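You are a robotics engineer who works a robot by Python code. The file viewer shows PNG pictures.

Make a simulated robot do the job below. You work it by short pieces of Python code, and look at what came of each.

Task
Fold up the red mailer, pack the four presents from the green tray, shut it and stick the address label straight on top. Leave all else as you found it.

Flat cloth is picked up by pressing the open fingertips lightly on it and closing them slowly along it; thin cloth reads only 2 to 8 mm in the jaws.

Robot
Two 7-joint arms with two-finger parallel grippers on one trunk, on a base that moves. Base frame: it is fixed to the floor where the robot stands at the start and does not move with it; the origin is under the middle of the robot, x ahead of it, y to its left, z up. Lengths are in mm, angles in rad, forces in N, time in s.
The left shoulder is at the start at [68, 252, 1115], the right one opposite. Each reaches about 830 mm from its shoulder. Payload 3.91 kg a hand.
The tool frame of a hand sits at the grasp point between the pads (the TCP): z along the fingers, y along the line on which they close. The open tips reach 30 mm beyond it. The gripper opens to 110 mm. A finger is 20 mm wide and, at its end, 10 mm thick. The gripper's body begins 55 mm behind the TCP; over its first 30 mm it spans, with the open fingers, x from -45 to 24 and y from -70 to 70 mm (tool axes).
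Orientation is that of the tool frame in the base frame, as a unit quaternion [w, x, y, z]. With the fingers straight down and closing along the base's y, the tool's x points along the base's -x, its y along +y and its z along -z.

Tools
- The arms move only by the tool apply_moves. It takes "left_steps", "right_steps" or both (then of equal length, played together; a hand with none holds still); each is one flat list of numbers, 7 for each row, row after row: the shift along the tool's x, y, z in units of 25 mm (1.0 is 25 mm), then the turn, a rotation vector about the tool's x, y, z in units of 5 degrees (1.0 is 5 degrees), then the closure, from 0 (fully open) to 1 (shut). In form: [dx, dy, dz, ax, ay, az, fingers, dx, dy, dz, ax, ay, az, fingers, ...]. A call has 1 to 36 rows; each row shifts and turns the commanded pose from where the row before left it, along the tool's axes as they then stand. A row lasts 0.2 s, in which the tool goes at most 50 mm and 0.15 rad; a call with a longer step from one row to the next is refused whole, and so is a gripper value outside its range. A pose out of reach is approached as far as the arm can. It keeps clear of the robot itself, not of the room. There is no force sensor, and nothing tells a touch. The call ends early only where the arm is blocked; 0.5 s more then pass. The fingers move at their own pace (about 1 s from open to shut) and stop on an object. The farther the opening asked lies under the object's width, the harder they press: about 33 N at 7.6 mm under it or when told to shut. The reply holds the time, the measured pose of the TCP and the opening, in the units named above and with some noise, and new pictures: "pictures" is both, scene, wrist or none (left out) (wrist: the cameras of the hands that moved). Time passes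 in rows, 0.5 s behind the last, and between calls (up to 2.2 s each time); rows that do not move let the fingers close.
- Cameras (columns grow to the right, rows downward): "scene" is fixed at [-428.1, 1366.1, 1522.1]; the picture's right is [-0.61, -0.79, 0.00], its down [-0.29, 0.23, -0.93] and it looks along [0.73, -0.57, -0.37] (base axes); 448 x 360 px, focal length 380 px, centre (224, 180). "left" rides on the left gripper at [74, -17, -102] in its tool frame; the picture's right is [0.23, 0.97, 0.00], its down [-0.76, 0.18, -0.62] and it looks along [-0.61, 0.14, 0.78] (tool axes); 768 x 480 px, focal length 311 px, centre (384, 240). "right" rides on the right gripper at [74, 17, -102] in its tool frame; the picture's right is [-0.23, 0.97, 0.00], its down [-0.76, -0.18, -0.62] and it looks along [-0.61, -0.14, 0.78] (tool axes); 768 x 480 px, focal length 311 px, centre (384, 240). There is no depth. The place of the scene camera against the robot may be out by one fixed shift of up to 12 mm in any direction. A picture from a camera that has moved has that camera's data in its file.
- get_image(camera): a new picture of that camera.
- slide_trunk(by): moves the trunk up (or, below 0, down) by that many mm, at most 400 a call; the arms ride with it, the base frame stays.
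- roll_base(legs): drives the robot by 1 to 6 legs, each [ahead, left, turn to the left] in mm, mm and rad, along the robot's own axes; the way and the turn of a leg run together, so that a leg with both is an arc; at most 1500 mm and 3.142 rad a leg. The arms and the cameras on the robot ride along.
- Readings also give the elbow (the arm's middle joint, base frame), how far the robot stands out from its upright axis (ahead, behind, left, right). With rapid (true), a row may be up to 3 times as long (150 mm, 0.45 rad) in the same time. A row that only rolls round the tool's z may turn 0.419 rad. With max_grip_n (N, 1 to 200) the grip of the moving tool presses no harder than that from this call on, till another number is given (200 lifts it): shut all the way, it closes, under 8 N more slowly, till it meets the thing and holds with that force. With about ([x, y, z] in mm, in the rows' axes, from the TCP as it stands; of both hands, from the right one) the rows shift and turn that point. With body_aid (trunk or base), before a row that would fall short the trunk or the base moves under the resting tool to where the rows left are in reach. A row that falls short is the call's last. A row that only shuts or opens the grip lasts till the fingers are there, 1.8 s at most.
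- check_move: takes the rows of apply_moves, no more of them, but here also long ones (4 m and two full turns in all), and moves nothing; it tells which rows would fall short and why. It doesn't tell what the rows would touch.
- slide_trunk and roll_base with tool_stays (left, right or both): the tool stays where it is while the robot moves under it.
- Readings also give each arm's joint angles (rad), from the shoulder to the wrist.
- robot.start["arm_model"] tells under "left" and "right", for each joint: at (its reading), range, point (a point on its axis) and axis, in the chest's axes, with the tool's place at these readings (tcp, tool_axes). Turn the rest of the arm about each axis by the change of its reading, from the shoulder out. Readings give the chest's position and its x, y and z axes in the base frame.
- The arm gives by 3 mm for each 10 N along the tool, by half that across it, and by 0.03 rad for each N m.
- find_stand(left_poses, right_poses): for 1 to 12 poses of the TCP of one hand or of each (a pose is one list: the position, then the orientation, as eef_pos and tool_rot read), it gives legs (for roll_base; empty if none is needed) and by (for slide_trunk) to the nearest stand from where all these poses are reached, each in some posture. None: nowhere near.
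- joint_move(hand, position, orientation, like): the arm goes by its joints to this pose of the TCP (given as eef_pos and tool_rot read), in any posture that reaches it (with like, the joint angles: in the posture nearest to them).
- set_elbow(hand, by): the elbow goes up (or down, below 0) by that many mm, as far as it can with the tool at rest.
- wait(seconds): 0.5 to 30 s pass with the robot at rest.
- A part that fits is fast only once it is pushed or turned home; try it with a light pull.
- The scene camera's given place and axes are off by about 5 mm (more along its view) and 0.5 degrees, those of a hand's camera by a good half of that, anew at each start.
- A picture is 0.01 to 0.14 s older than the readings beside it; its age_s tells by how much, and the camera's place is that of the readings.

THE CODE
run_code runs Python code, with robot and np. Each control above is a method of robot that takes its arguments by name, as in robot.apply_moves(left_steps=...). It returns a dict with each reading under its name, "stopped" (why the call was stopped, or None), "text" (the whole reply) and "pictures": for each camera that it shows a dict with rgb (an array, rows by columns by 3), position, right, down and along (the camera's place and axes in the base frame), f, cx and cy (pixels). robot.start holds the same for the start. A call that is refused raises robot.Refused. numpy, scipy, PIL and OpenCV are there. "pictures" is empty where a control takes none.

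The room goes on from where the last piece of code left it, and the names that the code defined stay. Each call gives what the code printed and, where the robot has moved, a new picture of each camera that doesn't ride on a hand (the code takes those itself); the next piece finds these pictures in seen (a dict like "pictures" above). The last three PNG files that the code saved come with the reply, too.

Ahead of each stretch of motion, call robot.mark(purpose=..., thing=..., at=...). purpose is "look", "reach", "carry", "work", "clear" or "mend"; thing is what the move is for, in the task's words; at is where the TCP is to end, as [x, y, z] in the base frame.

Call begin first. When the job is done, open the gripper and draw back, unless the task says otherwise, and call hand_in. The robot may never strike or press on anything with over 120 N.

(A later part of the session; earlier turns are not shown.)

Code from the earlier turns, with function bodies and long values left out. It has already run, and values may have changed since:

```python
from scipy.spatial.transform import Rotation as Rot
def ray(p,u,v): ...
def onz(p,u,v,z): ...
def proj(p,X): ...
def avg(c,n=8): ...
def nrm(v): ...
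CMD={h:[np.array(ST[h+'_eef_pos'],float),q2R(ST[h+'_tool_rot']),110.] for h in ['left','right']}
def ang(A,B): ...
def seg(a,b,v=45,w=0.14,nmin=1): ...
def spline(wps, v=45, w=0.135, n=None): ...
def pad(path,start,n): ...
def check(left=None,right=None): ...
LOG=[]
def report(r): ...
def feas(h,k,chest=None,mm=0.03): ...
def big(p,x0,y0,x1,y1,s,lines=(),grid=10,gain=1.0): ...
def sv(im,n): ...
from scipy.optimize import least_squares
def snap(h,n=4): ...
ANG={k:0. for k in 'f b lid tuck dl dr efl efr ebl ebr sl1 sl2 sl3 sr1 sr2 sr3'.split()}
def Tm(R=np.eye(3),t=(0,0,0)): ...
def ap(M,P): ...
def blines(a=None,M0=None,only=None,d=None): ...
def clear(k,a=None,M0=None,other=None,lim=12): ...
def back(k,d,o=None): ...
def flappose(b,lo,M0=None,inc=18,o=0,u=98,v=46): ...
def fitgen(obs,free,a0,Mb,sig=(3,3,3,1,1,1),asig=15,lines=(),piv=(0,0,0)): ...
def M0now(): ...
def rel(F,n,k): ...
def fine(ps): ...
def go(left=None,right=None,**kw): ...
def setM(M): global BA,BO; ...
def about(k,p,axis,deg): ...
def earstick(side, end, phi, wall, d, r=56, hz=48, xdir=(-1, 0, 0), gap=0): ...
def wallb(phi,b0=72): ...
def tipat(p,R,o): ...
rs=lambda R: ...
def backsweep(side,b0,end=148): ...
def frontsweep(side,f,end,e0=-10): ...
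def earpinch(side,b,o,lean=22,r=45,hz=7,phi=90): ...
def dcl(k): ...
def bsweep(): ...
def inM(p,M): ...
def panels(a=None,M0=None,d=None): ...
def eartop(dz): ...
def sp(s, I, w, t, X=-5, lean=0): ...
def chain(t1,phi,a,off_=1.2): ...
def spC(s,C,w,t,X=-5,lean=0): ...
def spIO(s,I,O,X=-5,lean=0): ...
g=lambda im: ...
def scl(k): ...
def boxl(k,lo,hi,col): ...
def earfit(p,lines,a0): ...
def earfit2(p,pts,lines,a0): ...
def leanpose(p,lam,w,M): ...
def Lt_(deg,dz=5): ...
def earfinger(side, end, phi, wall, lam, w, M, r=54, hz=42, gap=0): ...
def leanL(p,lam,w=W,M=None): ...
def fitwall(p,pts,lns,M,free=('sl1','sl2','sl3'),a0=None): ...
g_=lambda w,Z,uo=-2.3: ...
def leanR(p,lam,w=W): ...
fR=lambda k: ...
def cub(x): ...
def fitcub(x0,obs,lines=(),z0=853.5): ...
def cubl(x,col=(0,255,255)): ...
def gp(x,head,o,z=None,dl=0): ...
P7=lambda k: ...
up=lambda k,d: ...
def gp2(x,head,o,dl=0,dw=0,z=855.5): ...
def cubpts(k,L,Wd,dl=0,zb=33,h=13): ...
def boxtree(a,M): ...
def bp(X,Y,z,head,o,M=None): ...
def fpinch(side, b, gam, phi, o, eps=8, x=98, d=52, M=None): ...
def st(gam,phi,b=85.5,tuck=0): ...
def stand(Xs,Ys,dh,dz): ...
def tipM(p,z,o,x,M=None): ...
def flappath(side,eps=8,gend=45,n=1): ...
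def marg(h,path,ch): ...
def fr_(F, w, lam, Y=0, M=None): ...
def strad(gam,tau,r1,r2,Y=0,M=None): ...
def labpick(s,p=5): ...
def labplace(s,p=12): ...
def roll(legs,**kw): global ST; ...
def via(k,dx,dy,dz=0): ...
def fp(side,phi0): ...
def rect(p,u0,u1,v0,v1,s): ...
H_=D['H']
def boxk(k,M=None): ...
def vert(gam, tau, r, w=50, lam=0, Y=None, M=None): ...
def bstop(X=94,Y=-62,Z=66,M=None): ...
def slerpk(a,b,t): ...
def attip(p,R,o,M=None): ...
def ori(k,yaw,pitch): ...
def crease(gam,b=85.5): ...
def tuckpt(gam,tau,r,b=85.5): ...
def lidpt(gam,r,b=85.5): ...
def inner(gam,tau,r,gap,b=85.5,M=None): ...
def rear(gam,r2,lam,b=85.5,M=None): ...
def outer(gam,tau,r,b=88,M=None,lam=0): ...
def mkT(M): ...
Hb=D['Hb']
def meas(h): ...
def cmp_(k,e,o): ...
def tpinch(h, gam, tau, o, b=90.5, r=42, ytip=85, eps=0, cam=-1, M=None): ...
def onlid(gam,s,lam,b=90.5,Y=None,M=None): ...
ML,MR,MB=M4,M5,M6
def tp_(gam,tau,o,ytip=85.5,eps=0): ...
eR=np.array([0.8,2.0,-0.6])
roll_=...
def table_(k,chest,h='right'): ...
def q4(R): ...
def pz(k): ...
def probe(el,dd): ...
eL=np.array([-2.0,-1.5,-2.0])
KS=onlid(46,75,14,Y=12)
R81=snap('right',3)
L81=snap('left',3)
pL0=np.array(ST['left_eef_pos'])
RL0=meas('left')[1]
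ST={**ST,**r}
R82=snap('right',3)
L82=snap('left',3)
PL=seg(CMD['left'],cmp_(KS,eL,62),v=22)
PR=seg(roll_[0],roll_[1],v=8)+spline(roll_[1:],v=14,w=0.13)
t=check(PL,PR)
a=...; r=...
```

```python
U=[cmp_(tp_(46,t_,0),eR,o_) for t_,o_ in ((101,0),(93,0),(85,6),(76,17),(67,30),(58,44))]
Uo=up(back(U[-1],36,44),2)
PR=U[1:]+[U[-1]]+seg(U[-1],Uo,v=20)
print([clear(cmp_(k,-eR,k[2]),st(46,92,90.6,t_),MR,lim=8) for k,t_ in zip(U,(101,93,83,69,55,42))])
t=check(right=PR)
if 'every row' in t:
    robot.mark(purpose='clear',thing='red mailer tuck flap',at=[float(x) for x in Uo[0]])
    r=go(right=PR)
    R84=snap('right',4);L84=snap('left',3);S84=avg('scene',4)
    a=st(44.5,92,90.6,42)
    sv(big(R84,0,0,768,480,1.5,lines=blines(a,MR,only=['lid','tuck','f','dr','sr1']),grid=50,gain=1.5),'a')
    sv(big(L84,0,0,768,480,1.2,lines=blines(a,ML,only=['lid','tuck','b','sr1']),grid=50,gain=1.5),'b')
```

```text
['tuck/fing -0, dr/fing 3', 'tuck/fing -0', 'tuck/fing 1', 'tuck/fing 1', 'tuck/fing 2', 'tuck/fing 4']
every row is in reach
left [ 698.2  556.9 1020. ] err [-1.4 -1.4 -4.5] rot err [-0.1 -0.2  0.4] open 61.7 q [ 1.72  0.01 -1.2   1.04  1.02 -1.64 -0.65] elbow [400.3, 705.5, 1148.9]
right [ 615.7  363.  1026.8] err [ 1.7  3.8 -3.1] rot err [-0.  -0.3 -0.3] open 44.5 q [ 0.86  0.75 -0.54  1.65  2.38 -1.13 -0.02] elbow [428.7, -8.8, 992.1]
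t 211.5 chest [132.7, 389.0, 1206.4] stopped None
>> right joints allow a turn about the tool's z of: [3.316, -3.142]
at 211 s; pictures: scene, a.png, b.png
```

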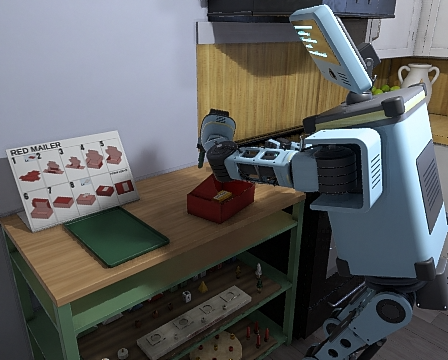

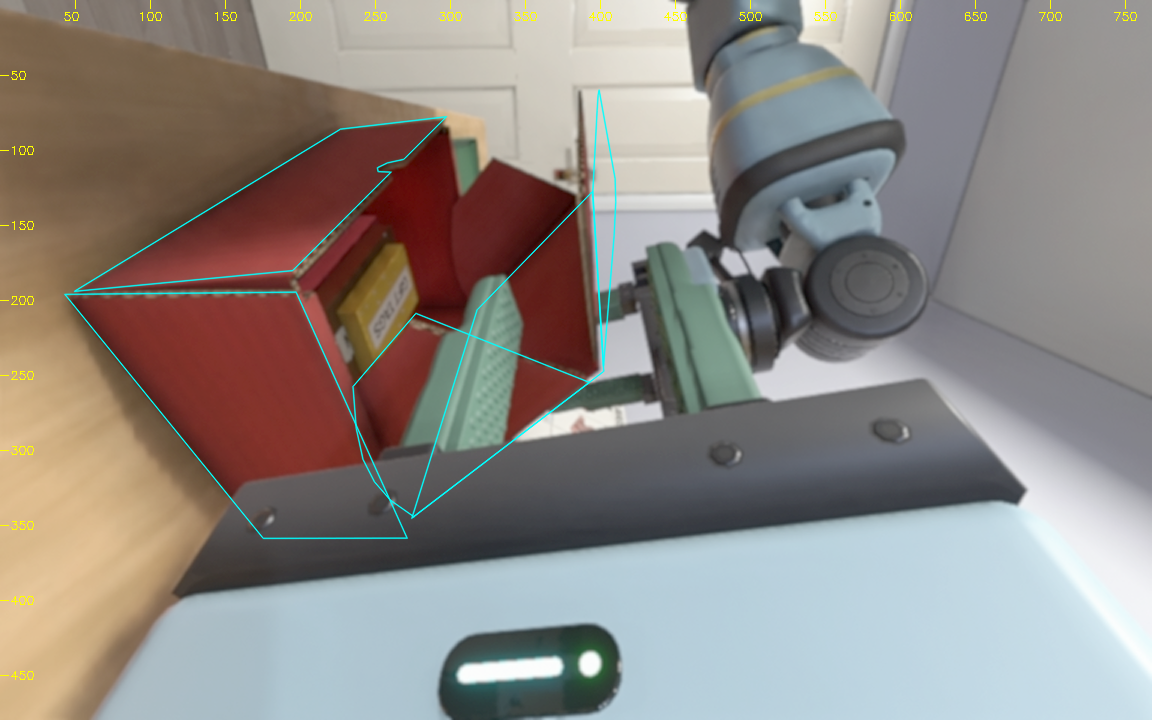

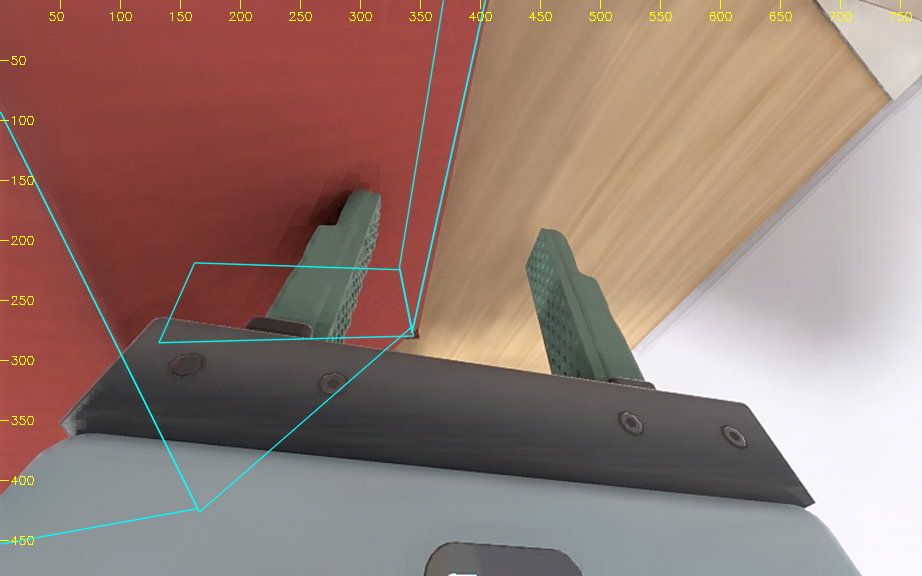

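```python
sv(big(R84,30,40,430,350,3,grid=20,gain=1.5),'a')
sv(big(L84,0,0,440,360,2.4,grid=20,gain=1.6),'b')
```

```text
at 211 s; pictures: a.png, b.png
```

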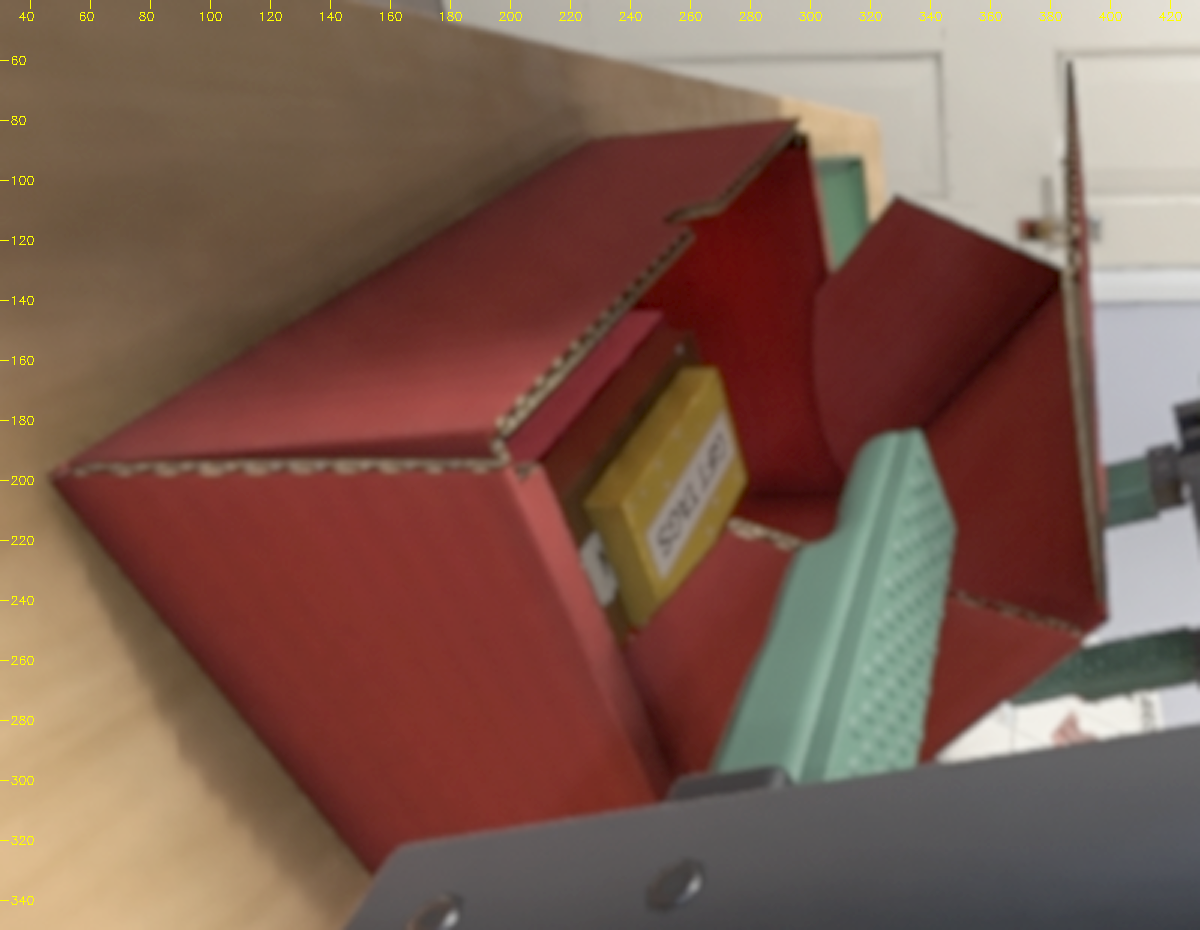

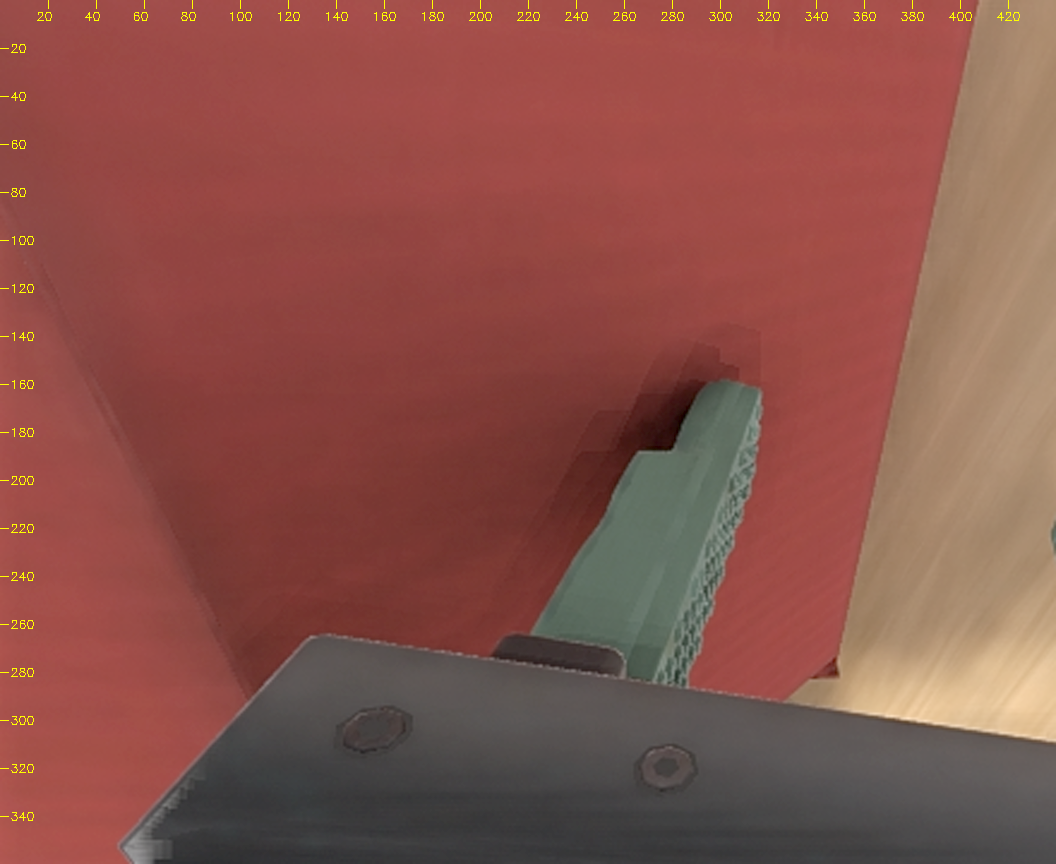

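```python
oR5=[(R84,'sr1',(-77,0),(48,198.5)),(R84,'sr1',(-77,-79),(197,194)),(R84,'f',(-H_,-115),(195,183.5)),(R84,'f',(-H_,115),(294.5,81.5)),(R84,'f',(0,115),(227,87.5)),(R84,'lid',(150,-107),(398,246)),(R84,'dr',(141.5,0),(391,251)),(R84,'dl',(119,71),(328.5,105.5)),(R84,'dl',(141.5,0),(383.5,130)),(R84,'tuck',(71.5,87),(386.5,61))]
lR5=[(R84,'sr1',(-77,0),(77,0),(154,331)),(R84,'sr1',(-77,-79.5),(77,-79.5),(246,302)),(R84,'lid',(0,-107.5),(150,-107.5),(345,291)),(R84,'tuck',(0,-103.5),(57,-101.7),(389,170)),(R84,'f',(0,-100),(0,100),(140,137))]
oL5=[(L84,'sr1',(77,-79.5),(349.5,282.5))]
lL5=[(L84,'lid',(150,-100),(150,100),uv) for uv in [(2,85),(48,173),(103,286)]]+[(L84,'b',(Hb,-100),(Hb,100),uv) for uv in [(406.5,3),(378,135),(348.5,270)]]+[(L84,'lid',(0,-107.5),(150,-107.5),(326,291))]
a0=st(44,92,90.6,48)
aR5,M7=fitgen(oR5,['f','b','lid','tuck'],a0,MR,sig=(4,4,1,.2,.2,1.5),lines=lR5,asig=5)
aL5,M8=fitgen(oL5,['b','lid'],a0,ML,sig=(4,4,1,.2,.2,1.5),lines=lL5,asig=5)
a9,M9=fitgen(oL5+oR5,['f','b','lid','tuck'],a0,MB,sig=(4,4,1,.2,.2,1.5),lines=lL5+lR5,asig=5)
for a_ in (aR5,aL5,a9): print('gam',round(180-a_['b']-a_['lid'],1))
for M in (M7,M8,M9): print(M[:3,3].round(1),np.degrees(np.arctan2(M[1,0],M[0,0])).round(2))
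c=inM(R84,M7)
for n,uv,zs in (('pink',(250,144),(20,28,34)),('brown',(261,149),(32,38,42)),('yellow',(269,163),(48,52)),('yellow r',(231,210),(48,52))):
    print(n,[onz(c,*uv,z).round() for z in zs])
print(boxk(meas('left'),M8))
```

```text
pose [ 1.8  1.6 -1.2 -0.  -0.2 -0.1] {'f': 85.7, 'b': 90.6, 'lid': 45.5, 'tuck': 49.9} res [-2.2 -1.3  0.5  1.3  1.3 -0.3  2.8 -1.   0.   0.2  0.7 -0.3 -1.7  2.2
 -1.3 -0.8  4.5  2.7 -0.9 -0.3  0.   0.4  1.6 -0.8 -2.2]
pose [ 3.2 -2.3  0.  -0.   0.   0.5] {'b': 91.4, 'lid': 45.0} res [-0.4 -0.9 -0.5  0.6  0.2 -0.2  0.1  0.   0.5]
pose [ 1.9  1.2 -0.8 -0.1 -0.2  0. ] {'f': 85.5, 'b': 90.0, 'lid': 46.2, 'tuck': 49.3} res [-1.7 -3.5 -1.7 -0.8  0.8  1.7  1.4 -0.3  2.4 -1.  -0.3  0.5  0.1  0.5
 -2.2  2.9 -1.7  0.2  3.9  3.4 -0.9  0.7 -0.1  1.   0.7 -0.3 -0.1 -0.1
 -1.4  0.1  0.5  1.2 -0.9 -2.5]
gam 43.9
gam 43.6
gam 43.8
[647.6 531.5 850.5] 16.8
[650.5 528.5 850.2] 16.85
[648.  531.8 850.2] 16.81
pink [array([-23.,  87.,  20.]), array([-30.,  69.,  28.]), array([-35.,  56.,  34.])]
brown [array([-18.,  84.,  32.]), array([-24.,  70.,  38.]), array([-28.,  61.,  42.])]
yellow [array([-14.,  57.,  48.]), array([-18.,  47.,  52.])]
yellow r [array([-19., -44.,  48.]), array([-24., -50.,  52.])]
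(array([ 60.8,  13.6, 140.8]), array([ 0.25, -0.  , -0.97]), array([ 0.,  1., -0.]), 61.7)
at 211 s; pictures: none, as the robot has not moved
```

```python
MB=M9;MR=M7;ML=Tm(M9[:3,:3],M9[:3,3]+[1.0,-1.0,0])
aN=st(43.8,92,90.5,49.5);YL=-30;W=62
B0=90.5
def mkT(M,b=B0): return [inner(43.8,49.5,60,6,b,M),inner(42.5,65,59,6,b,M),inner(40,80,56,5,b,M),inner(37,95,52,3,b,M),inner(34,106,48,0,b,M),inner(28,107,46,0,b,M),inner(21,100,44,0,b,M),rear(10,48,7,b,M),rear(-1,48,-7,b,M)]
T=mkT(ML)
for k in T: print(boxk(k,ML)[:2],feas('left',k)[:60])
def bstop(X=88,Y=-62,Z=66,tilt=45,bk=0.05,M=None):
    t=np.radians(tilt);return tipM([X,Y,Z],[-bk,np.sin(t),-np.cos(t)],0,[-1,0,0],MR if M is None else M)
for tilt,Y in ((45,-60),(50,-62),(55,-62),(45,-75)):
    k=bstop(87,Y,66,tilt);print(tilt,Y,feas('right',k),'|',clear(k,aN,MR,other=T[-1],lim=20))
```

```text
(array([-62.4, -30. , 185. ]), array([ 0.23,  0.  , -0.97])) d=502 psi 60..168 best m=0.50 psi=100 q=[ 2.1   0.1  -1.65  
(array([-64.2, -30. , 175.8]), array([ 0.55,  0.  , -0.83])) d=444 psi 60..172 best m=0.51 psi=104 q=[ 2.11  0.11 -1.74  
(array([-59.5, -30. , 160.3]), array([ 0.65,  0.  , -0.76])) d=432 psi 8..168 best m=0.50 psi=104 q=[ 2.07  0.1  -1.78  1
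(array([-45.4, -30. , 140.1]), array([ 0.47,  0.  , -0.88])) d=472 psi 44..168 best m=0.52 psi=96 q=[ 1.96  0.12 -1.67  1
(array([-35.1, -30. , 126.1]), array([ 0.28,  0.  , -0.96])) d=513 psi 44..160 best m=0.49 psi=92 q=[ 1.92  0.09 -1.61  1
(array([-37.6, -30. , 114.5]), array([ 0.33,  0.  , -0.94])) d=503 psi 40..160 best m=0.50 psi=92 q=[ 1.89  0.1  -1.63  1
(array([-46. , -30. , 102.8]), array([ 0.43,  0.  , -0.9 ])) d=481 psi 4..164 best m=0.52 psi=92 q=[ 1.86  0.11 -1.66  1.
(array([-55.5, -30. ,  93.9]), array([ 0.12,  0.  , -0.99])) d=526 psi 44..156 best m=0.48 psi=88 q=[ 1.83  0.08 -1.58  1
(array([-57.3, -30. ,  82. ]), array([-0.12, -0.  , -0.99])) d=571 psi 44..152 best m=0.40 psi=88 q=[ 1.82  0.   -1.59  1
45 -60 d=626 psi -140..144 best m=0.61 psi=56 q=[ 1.53  0.22 -0.97  0.64  1.72 -1.39  0.21] elb=[ 538.  198. 1093.] | b/fing 1, lid/fing 2, ebr/fing 17, dr/fing 10, sr1/fing 17, sr2/fing 14, sr3/fing 14, other 38
50 -62 d=629 psi -144..144 best m=0.57 psi=48 q=[ 1.49  0.2  -0.82  0.6   1.68 -1.42  0.15] elb=[ 533.  200. 1083.] | b/fing 1, lid/fing 2, ebr/fing 12, dr/fing 6, sr1/fing 11, sr2/fing 9, sr3/fing 9, other 42
55 -62 d=633 psi -144..144 best m=0.51 psi=32 q=[ 1.44  0.14 -0.54  0.54  1.5  -1.5   0.07] elb=[ 527.  212. 1071.] | b/fing 1, lid/fing 2, ebr/fing 8, dr/fing 5, sr1/fing 7, sr2/fing 7, sr3/fing 7, other 45
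45 -75 d=626 psi -140..144 best m=0.61 psi=60 q=[ 1.55  0.26 -1.03  0.65  1.79 -1.38  0.19] elb=[ 540.  188. 1097.] | b/fing 1, lid/fing 2, ebr/fing 7, dr/fing 5, sr1/fing 7, sr2/fing 6, sr3/fing 6, other 42
at 211 s; pictures: none, as the robot has not moved
```

```python
W=74
def mkT(M,b=B0): return [inner(43.8,49.5,59,5,b,M),inner(42.5,65,57,4,b,M),inner(40,80,54,3,b,M),inner(37,95,51,2,b,M),inner(34,106,48,0,b,M),inner(28,107,46,0,b,M),inner(21,100,44,0,b,M),rear(10,60,4,b,M),rear(-1,60,-6,b,M)]
T=mkT(ML)
for k in T: print(boxk(k,ML)[:2],feas('left',k)[:60])
eL=np.array([-1.5,-1.5,-3.5]);eR=np.array([1.5,2.5,-3])
kL=CMD['left'];kR=CMD['right']
Lpre=cmp_(up(T[0],13),eL,74)
La=attip([50,8,175],slerpk(kL,Lpre,0.2),66,ML);Lb=attip([5,-10,208],slerpk(kL,Lpre,0.6),72,ML)
PL=spline([kL,La,Lb,Lpre],v=30)
BSK=bstop(87,-62,66,45);Rpre=attip([104,-86,92],BSK[1],0,MR)
Q3=attip([-45,-150,172],slerpk(kR,BSK,0.25),30,MR);Q2=attip([55,-150,135],slerpk(kR,BSK,0.8),10,MR)
PR=spline([kR,Q3,Q2,cmp_(Rpre,eR,0)],v=38)
n=max(len(PL),len(PR));print(len(PL),len(PR))
for i,(l,r) in enumerate(zip(pad(PL,kL,n),pad(PR,kR,n))):
    print(i,boxk(l)[0],clear(l,aN,MB,other=r,lim=20),'|',boxk(r)[0],clear(r,aN,MB,lim=20))
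check(PL+spline([Lpre]+[cmp_(k,eL,74) for k in T]),PR+seg(PR[-1],cmp_(BSK,eR,0)))
```

```text
(array([-54.6, -30. , 178. ]), array([-0., -0., -1.])) d=550 psi 60..160 best m=0.44 psi=100 q=[ 2.08  0.04 -1.67  
(array([-51.5, -30. , 164. ]), array([ 0.12,  0.  , -0.99])) d=529 psi 56..164 best m=0.47 psi=96 q=[ 2.03  0.07 -1.62  1
(array([-45.2, -30. , 148.2]), array([ 0.18,  0.  , -0.98])) d=523 psi 52..164 best m=0.48 psi=96 q=[ 2.    0.08 -1.64  1
(array([-35.9, -30. , 132.9]), array([ 0.17,  0.  , -0.98])) d=532 psi 48..160 best m=0.47 psi=92 q=[ 1.93  0.07 -1.6   1
(array([-28. , -30. , 121.3]), array([ 0.11,  0.  , -0.99])) d=551 psi 44..156 best m=0.44 psi=88 q=[ 1.88  0.04 -1.55  1
(array([-30.4, -30. , 110.7]), array([ 0.17,  0.  , -0.98])) d=537 psi 40..156 best m=0.46 psi=88 q=[ 1.86  0.06 -1.56  1
(array([-38.6, -30. ,  99.9]), array([ 0.28,  0.  , -0.96])) d=512 psi 36..160 best m=0.49 psi=88 q=[ 1.83  0.09 -1.59  1
(array([-49.8, -30. ,  93. ]), array([ 0.07,  0.  , -1.  ])) d=541 psi 44..156 best m=0.46 psi=88 q=[ 1.84  0.06 -1.58  1
(array([-51.3, -30. ,  82.3]), array([-0.1 , -0.  , -0.99])) d=573 psi 44..152 best m=0.40 psi=88 q=[ 1.82 -0.   -1.58  1
6 8
0 [ 54.9   8.  168.5] lid/fing 15, other 111 | [ -61.2 -142.7  175.6] 
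1 [ 39.4   2.6 188.4] lid/fing 19, other 125 | [ -37.3 -152.7  170.2] 
2 [ 20.2  -5.5 203.8] lid/fing 18, tuck/fing 18, other 136 | [  -8.4 -157.1  162.1] 
3 [ -4.  -14.7 207.8] other 130 | [  21.5 -157.1  151.6] 
4 [-28.9 -23.  204.4] other 125 | [  47.1 -153.   139.7] 
5 [-52.  -30.2 194.4] tuck/fing 17, other 103 | [  69.2 -139.   125.2] 
6 [-52.  -30.2 194.4] tuck/fing 17, other 96 | [  87.5 -115.   110.1] 
7 [-52.  -30.2 194.4] tuck/fing 17, other 95 | [101.5 -88.3  95.2] b/fing 19, lid/fing 19
every row is in reach
at 211 s; pictures: scene
```

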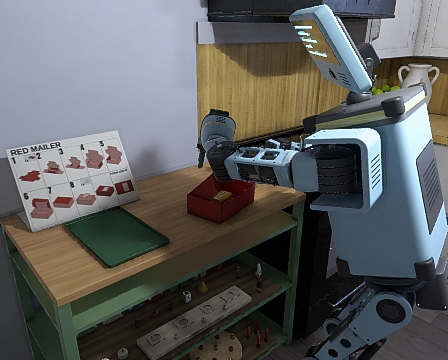

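```python
robot.mark(purpose='reach',thing='red mailer tuck flap',at=[float(x) for x in Lpre[0]])
PL=spline([kL,La,Lb,Lpre],v=30,n=8)
r=go(PL,PR)
R85=snap('right',4);L85=snap('left',4)
sv(big(L85,0,0,768,480,1.5,lines=blines(aN,ML,only=['lid','tuck','b','sr1']),grid=50,gain=1.5),'a')
sv(big(R85,0,0,768,480,1.5,lines=blines(aN,MR,only=['lid','b','sr1','sl1']),grid=50,gain=1.5),'b')
print(boxk(meas('left'),ML),boxk(meas('right'),MR))
```

```text
left [ 602.8  483.9 1071.1] err [-3.8 -3.8 -3.5] rot err [-0.2 -0.4  0.3] open 73.6 q [ 1.89  0.02 -1.34  1.29  1.48 -1.78 -0.32] elbow [403.8, 710.6, 1199.3]
right [779.5 460.4 965.3] err [ 1.5  3.7 -1.3] rot err [0.1 0.2 0. ] open 0.5 q [ 1.64  0.19 -1.04  0.45  1.82 -1.45  0.12] elbow [547.8, 211.1, 1125.0]
t 214.1 chest [133.0, 388.8, 1205.8] stopped None
>> left joints allow a turn about the tool's z of: [2.618, -3.316]
>> right joints allow a turn about the tool's z of: [2.793, -3.142]
(array([-57.3, -31.7, 191. ]), array([ 0.01, -0.01, -1.  ]), array([-0.  ,  1.  , -0.01]), 73.6) (array([104.2, -84.8,  93.7]), array([-0.05,  0.71, -0.7 ]), array([-1.  , -0.04,  0.04]), 0.5)
at 214 s; pictures: scene, a.png, b.png
```

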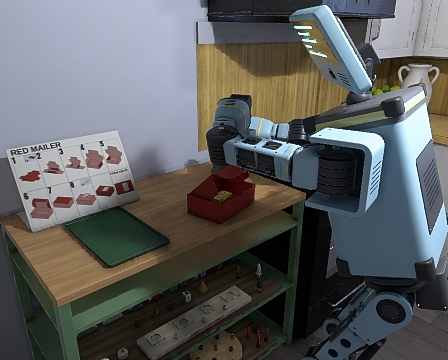

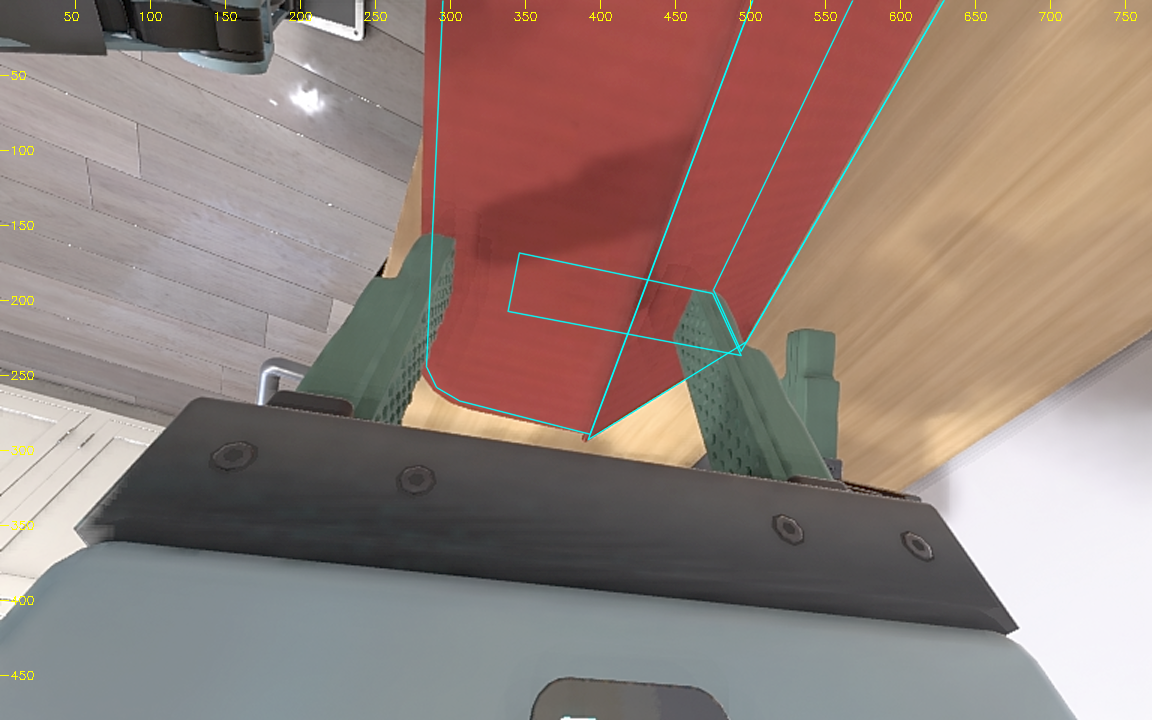

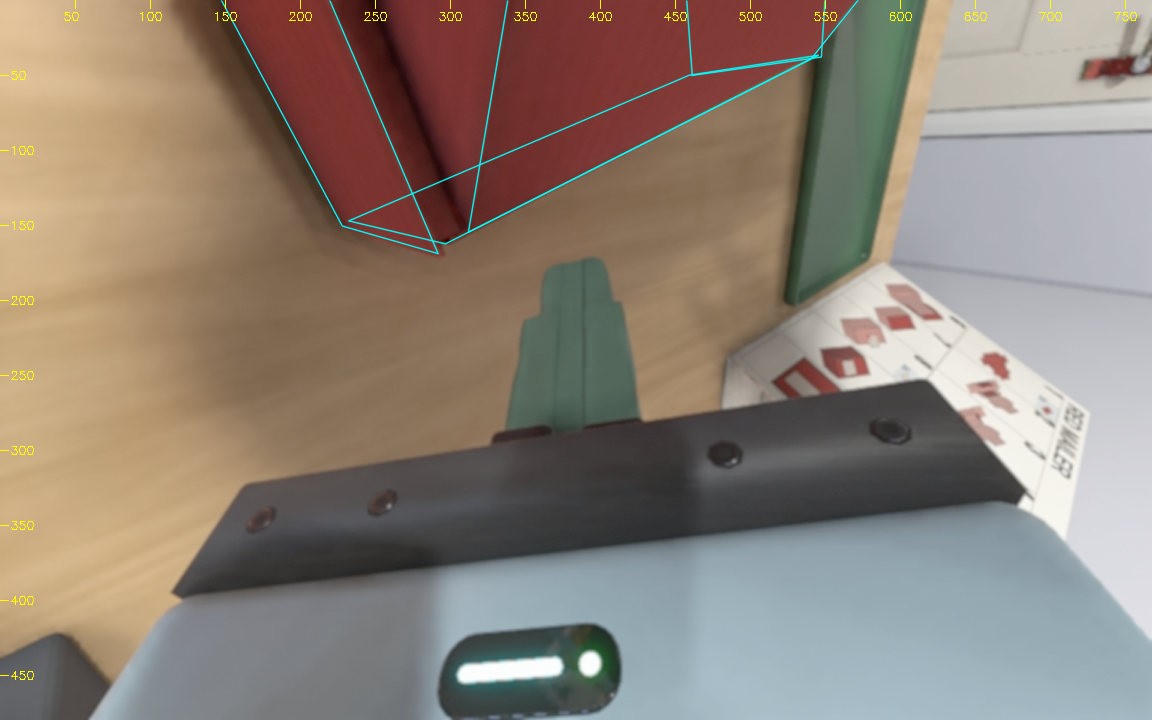

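```python
oL6=[(L85,'lid',(150,-107),(390.5,294))]
lL6=[(L85,'tuck',(71.5,-80),(71.5,80),uv) for uv in [(284,5),(281,150)]]+[(L85,'b',(Hb,-100),(Hb,100),uv) for uv in [(622,5),(497,224)]]+[(L85,'lid',(150,-100),(150,100),uv) for uv in [(489,5),(415,220)]]+[(L85,'lid',(0,-107.5),(150,-107.5),(448,259))]
aL6,M10=fitgen(oL6,['lid','tuck'],aN,ML,sig=(3,2,.7,.2,.2,1),lines=lL6,asig=5)
print(180-aL6['b']-aL6['lid'])
ML=M10
eL=np.array([-2.8,-2.8,-3.2]);eR=np.array([1.3,3,-1.5])
T=mkT(ML);T[0]=inner(180-aL6['b']-aL6['lid'],aL6['tuck'],59,5,B0,ML)
PL=spline([CMD['left']]+[cmp_(k,eL,74) for k in T[:5]],v=11)
BSK=bstop(87.3,-62,66,45)
PR=seg(CMD['right'],cmp_(BSK,eR,0),v=13)
print(len(PL),len(PR),boxk(T[4],ML))
t=check(PL,PR)
if 'every row' in t:
    robot.mark(purpose='work',thing='red mailer tuck flap',at=[float(x) for x in T[4][0]])
    r=go(PL,PR)
    R86=snap('right',4);L86=snap('left',4);S86=avg('scene',4)
    a=st(34,92,90.5,106)
    sv(big(L86,0,0,768,480,1.5,lines=blines(a,ML,only=['lid','tuck','f']),grid=50,gain=1.5),'a')
    sv(big(R86,0,0,768,480,1.2,lines=blines(a,MR,only=['lid','b','sr1']),grid=50,gain=1.5),'b')
    sv(big(S86,150,110,300,240,6,grid=10,gain=1.4),'c')
    print(boxk(meas('left'),ML),boxk(meas('right'),MR))
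```

```text
pose [-2.6 -0.7  0.1  0.  -0.   0.7] {'lid': 45.8, 'tuck': 47.3} res [-0.9 -0.2  0.1 -0.4  0.6 -1.4 -0.6 -0.2 -0.9]
43.71639465459835
8 4 (array([-28. , -30. , 121.3]), array([ 0.11,  0.  , -0.99]), array([0., 1., 0.]), 74)
every row is in reach
left [ 627.1  490.6 1004.8] err [-1.4 -3.5  0.2] rot err [-0.3 -0.1  0.1] open 74.4 q [ 1.8   0.03 -1.42  1.28  1.31 -1.64 -0.34] elbow [402.2, 714.0, 1165.0]
right [756.7 476.6 937.6] err [ 1.4  2.2 -1.6] rot err [ 0.  -0.1 -0.2] open 0.5 q [ 1.56  0.23 -1.04  0.64  1.79 -1.37  0.21] elbow [541.7, 193.3, 1098.5]
t 216.0 chest [132.4, 388.9, 1205.9] stopped None
>> left joints allow a turn about the tool's z of: [2.618, -3.491]
>> right joints allow a turn about the tool's z of: [2.793, -3.142]
(array([-26.9, -31.2, 124.8]), array([ 0.11, -0.01, -0.99]), array([-0.  ,  1.  , -0.01]), 74.4) (array([ 87.2, -62.8,  65.9]), array([-0.05,  0.71, -0.71]), array([-1.  , -0.03,  0.03]), 0.5)
at 216 s; pictures: scene, a.png, b.png, c.png
```

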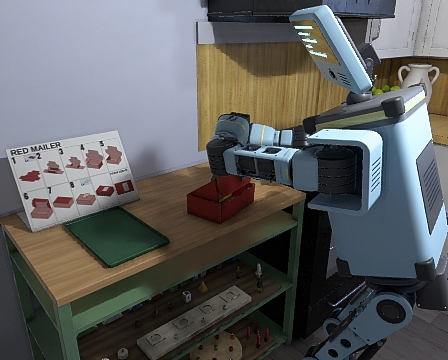

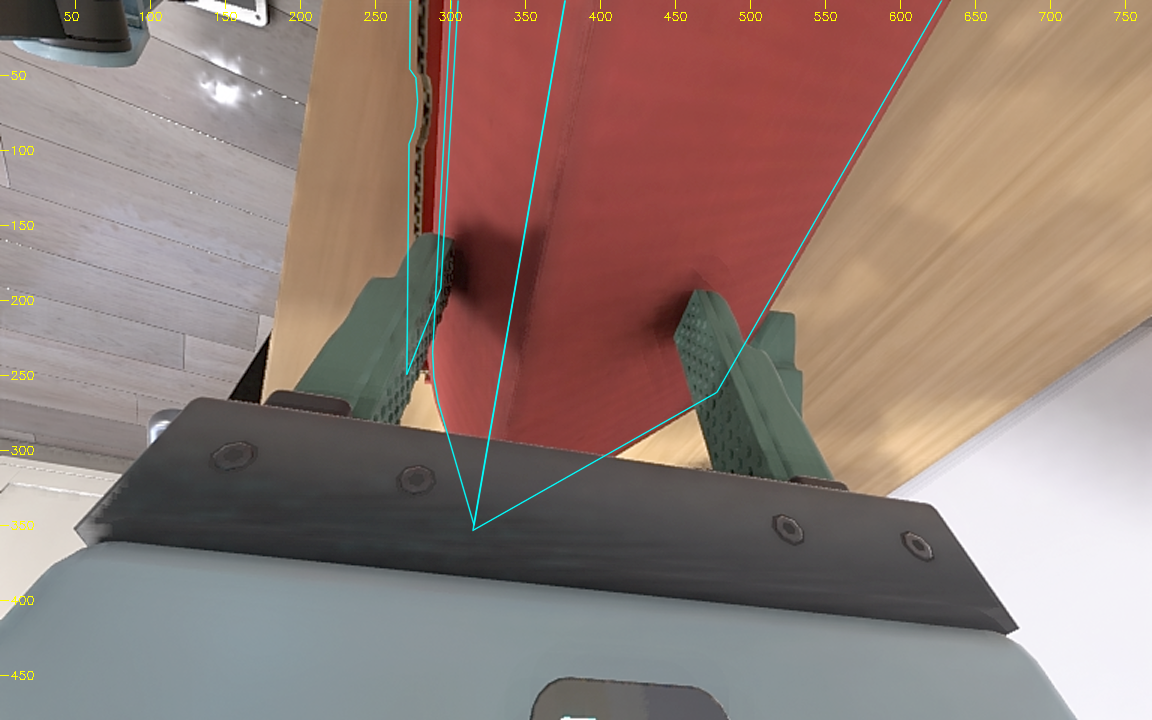

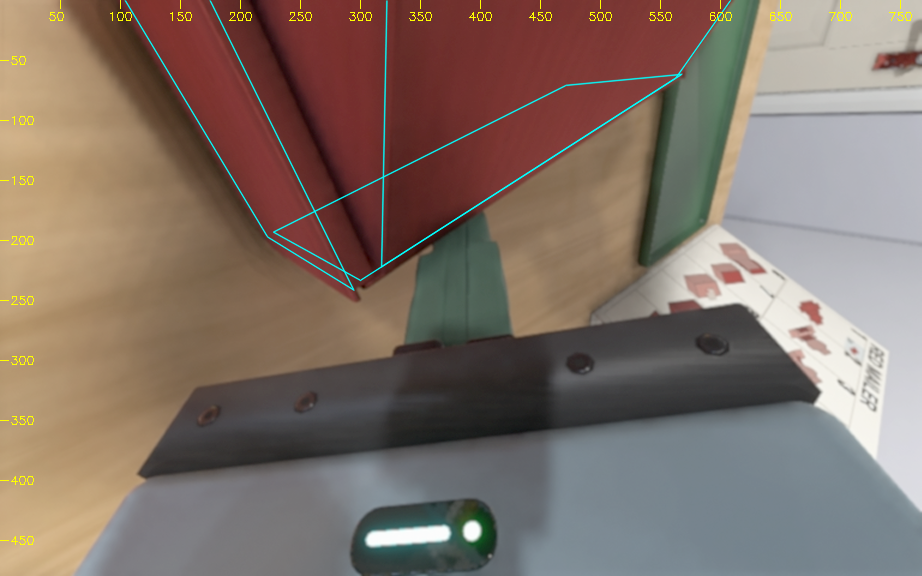

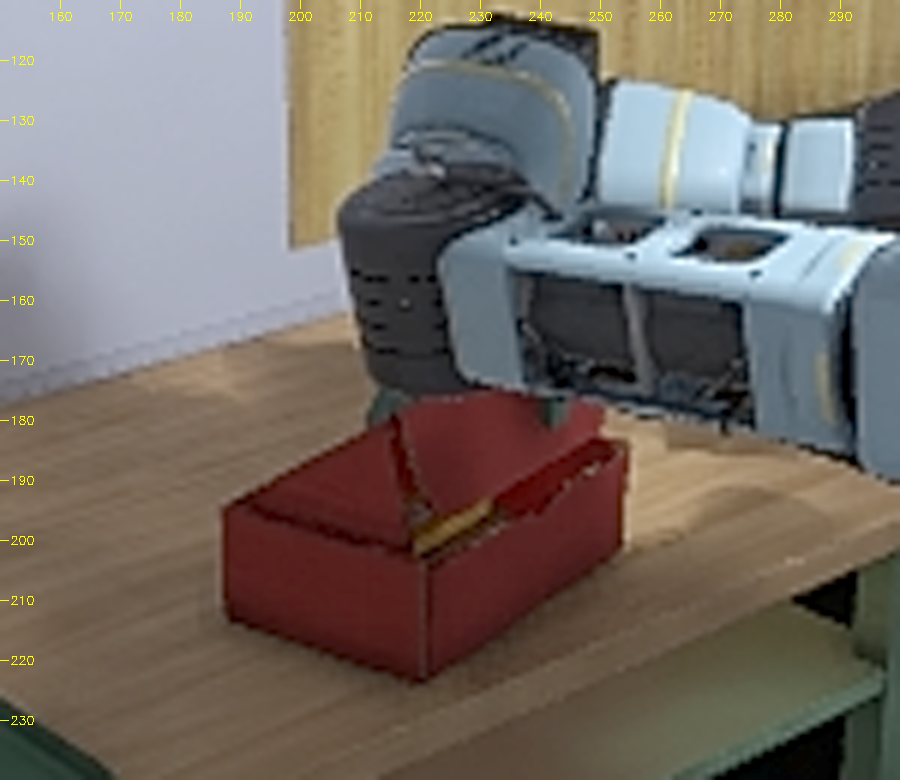

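```python
sv(big(L86,240,0,420,310,3.4,grid=20,gain=1.6),'a')
sv(big(L86,400,0,660,320,3,grid=20,gain=1.6),'b')
```

```text
at 216 s; pictures: a.png, b.png
```

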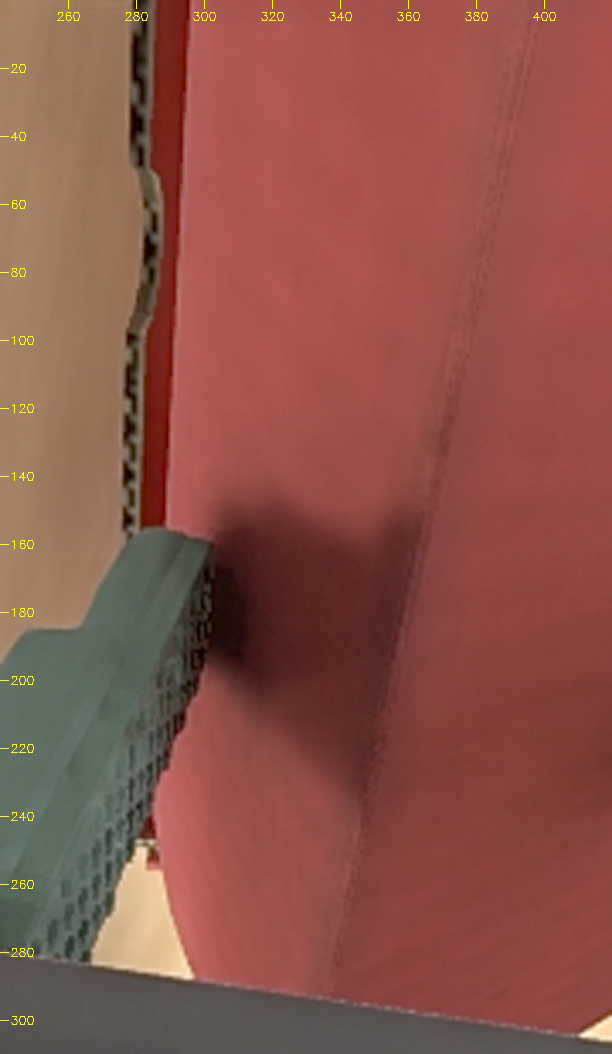

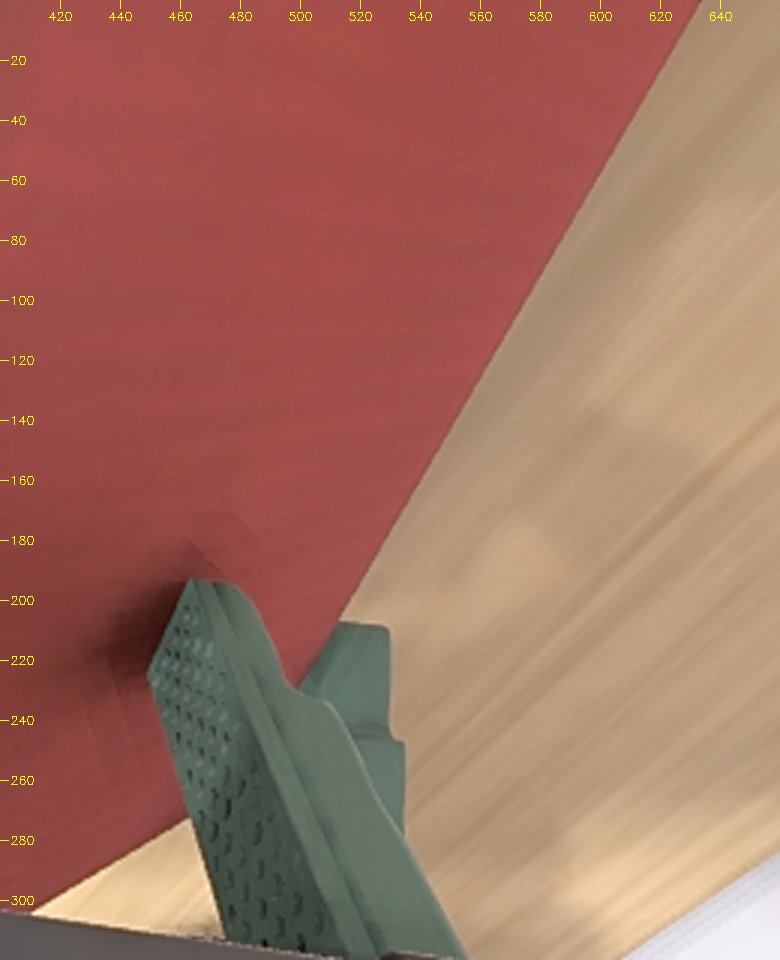

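```python
def fit3(obs,free,a0,Mb,sig=(3,3,1,.2,.2,1),asig=5,lines=()):
    a0={**ANG,**a0};v=lambda k:list(k)+[0]*(3-len(k))
    def mk(x):
        a=dict(a0);a.update({k:a0[k]+x[6+i] for i,k in enumerate(free)});return a,Mb@Tm(Rot.from_rotvec(np.radians(x[3:6])).as_matrix(),x[:3])
    def res(x):
        a,M0=mk(x);_,F=panels(a,M0);r=[]
        for c,n,xy,uv in obs: r+=list(proj(c,ap(F[n],v(xy)))-uv)
        for c,n,xa,xb,uv in lines:
            A_,B_=[ap(F[n],v(k)) for k in (xa,xb)];o,dr=ray(c,*uv);nn=nrm(np.cross(A_-o,B_-o));r.append(310*float(nn@dr))
        return np.r_[np.array(r)/1.2,x[:6]/np.array(sig),x[6:]/asig]
    s=least_squares(res,np.zeros(6+len(free)),loss='soft_l1');a,M=mk(s.x)
    print('pose',s.x[:6].round(1),{k:round(float(a[k]),1) for k in free},'gam %.1f'%(180-a['b']-a['lid']),'res',(1.2*s.fun[:-6-len(free)]).round(1));return a,M
o7=[(L86,'sr1',(-77,-79.5),(283,255.5))]
l7=[(L86,'tuck',(71.5,-80,-1.2),(71.5,80,-1.2),uv) for uv in [(295.5,3),(289,152)]]+[(L86,'f',(-H_,-100),(-H_,100),uv) for uv in [(282,5),(278,150)]]+[(L86,'lid',(0,-100,-1.2),(0,100,-1.2),uv) for uv in [(632,3),(514,206)]]+[(L86,'lid',(150,-100,-1),(150,100,-1),uv) for uv in [(395,10),(370,125),(338,280)]]+[(L86,'lid',(0,-107.5,-1),(150,-107.5,-1),uv) for uv in [(462,273),(412,303.5)]]
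a7,M11=fit3(o7,['f','b','lid','tuck'],dict(st(35,92,90.5,103),f=85.7),ML@Tm(t=(3,0,0)),lines=l7)
_,F=panels(a7,np.eye(4))
hinge=ap(F['lid'],[0,0,0]);tipo=ap(F['tuck'],[71.5,0,-1.2]);fin=ap(F['f'],[-H_,0,1.2])
print('hinge',hinge.round(1),'tip',tipo.round(1),'wall in',fin.round(1),'margin',(np.linalg.norm(fin-hinge)-np.linalg.norm(tipo-hinge)).round(1))
k=meas('left')
for n,nm,s_ in (('tuck','front',-1),('lid','rear',1)):
    p=ap(np.linalg.inv(M11),k[0]+k[1]@[0,s_*k[2]/2,29.5]);print(nm,p.round(1),ap(np.linalg.inv(F[n]),p).round(1))
print(boxk(k,M11))
```

```text
pose [-0.7 -0.5 -0.3  0.   0.1 -0.2] {'f': 85.5, 'b': 91.0, 'lid': 54.1, 'tuck': 103.9} gam 34.9 res [ 0.1 -0.9 -0.3  0.3  0.1 -0.1 -0.3  0.4  0.6 -0.3 -0.   0.8  0.7]
hinge [74.9  0.  78.8] tip [-74.9   0.   98.4] wall in [-81.2   0.   79. ] margin 5.1
front [-66.2 -31.1 121.6] [ 46.8 -31.1  -1.5]
rear [  7.8 -30.6 129.5] [ 84.1 -30.6  -3.1]
(array([-29.2, -30.9, 125.1]), array([ 0.11, -0.  , -0.99]), array([-0.01,  1.  , -0.01]), 74.4)
at 216 s; pictures: none, as the robot has not moved
```

```python
ML=M11
hw=ap(ML,hinge);axY=ML[:3,:3]@[0,1,0]
k0=CMD['left']
PL=[via(about(k0,hw,axY,-d),e,0) for d,e in ((3.2,0.6),(6.4,1.0),(9.6,1.0),(12.8,0.3))]
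for k in PL: print(boxk(k,ML)[:2])
t=check(PL)
if 'every row' in t and boxk(PL[-1],ML)[0][2]<110:
    robot.mark(purpose='work',thing='red mailer lid',at=[float(x) for x in PL[-1][0]])
    r=go(PL)
    L87=snap('left',4);S87=avg('scene',4)
    a=dict(a7,lid=a7['lid']+12.3)
    sv(big(L87,0,0,768,480,1.5,lines=blines(a,ML,only=['lid','tuck','f']),grid=50,gain=1.5),'a')
    sv(big(L87,240,0,420,310,3.2,grid=20,gain=1.6),'b')
    sv(big(S87,170,150,280,235,8,grid=10,gain=1.4),'c')
    print(boxk(meas('left'),ML),boxk(meas('right'),MR))
```

```text
(array([-28.6, -27.8, 119.1]), array([ 0.16,  0.  , -0.99]))
(array([-30.3, -27.8, 113.2]), array([ 0.22,  0.  , -0.98]))
(array([-32.1, -27.8, 107.2]), array([ 0.27,  0.  , -0.96]))
(array([-34.2, -27.8, 101.2]), array([ 0.33,  0.  , -0.95]))
every row is in reach
left [613.3 486.2 979.1] err [-1.9 -3.8 -0.3] rot err [-0.1 -0.3  0.1] open 74.5 q [ 1.78  0.09 -1.53  1.52  1.1  -1.54 -0.14] elbow [395.3, 731.4, 1153.5]
right [756.6 476.7 937.3] err [ 1.3  2.3 -1.9] rot err [0.3 0.  0. ] open 0.5 q [ 1.56  0.24 -1.04  0.64  1.79 -1.37  0.21] elbow [539.7, 193.0, 1096.2]
t 217.1 chest [132.8, 389.1, 1205.5] stopped None
>> left joints allow a turn about the tool's z of: [2.967, -3.84]
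(array([-37. , -30.9, 100.9]), array([ 0.33, -0.  , -0.94]), array([-0.01,  1.  , -0.  ]), 74.5) (array([ 87.1, -62.6,  65.7]), array([-0.05,  0.71, -0.7 ]), array([-1.  , -0.04,  0.03]), 0.5)
at 217 s; pictures: scene, a.png, b.png, c.png
```

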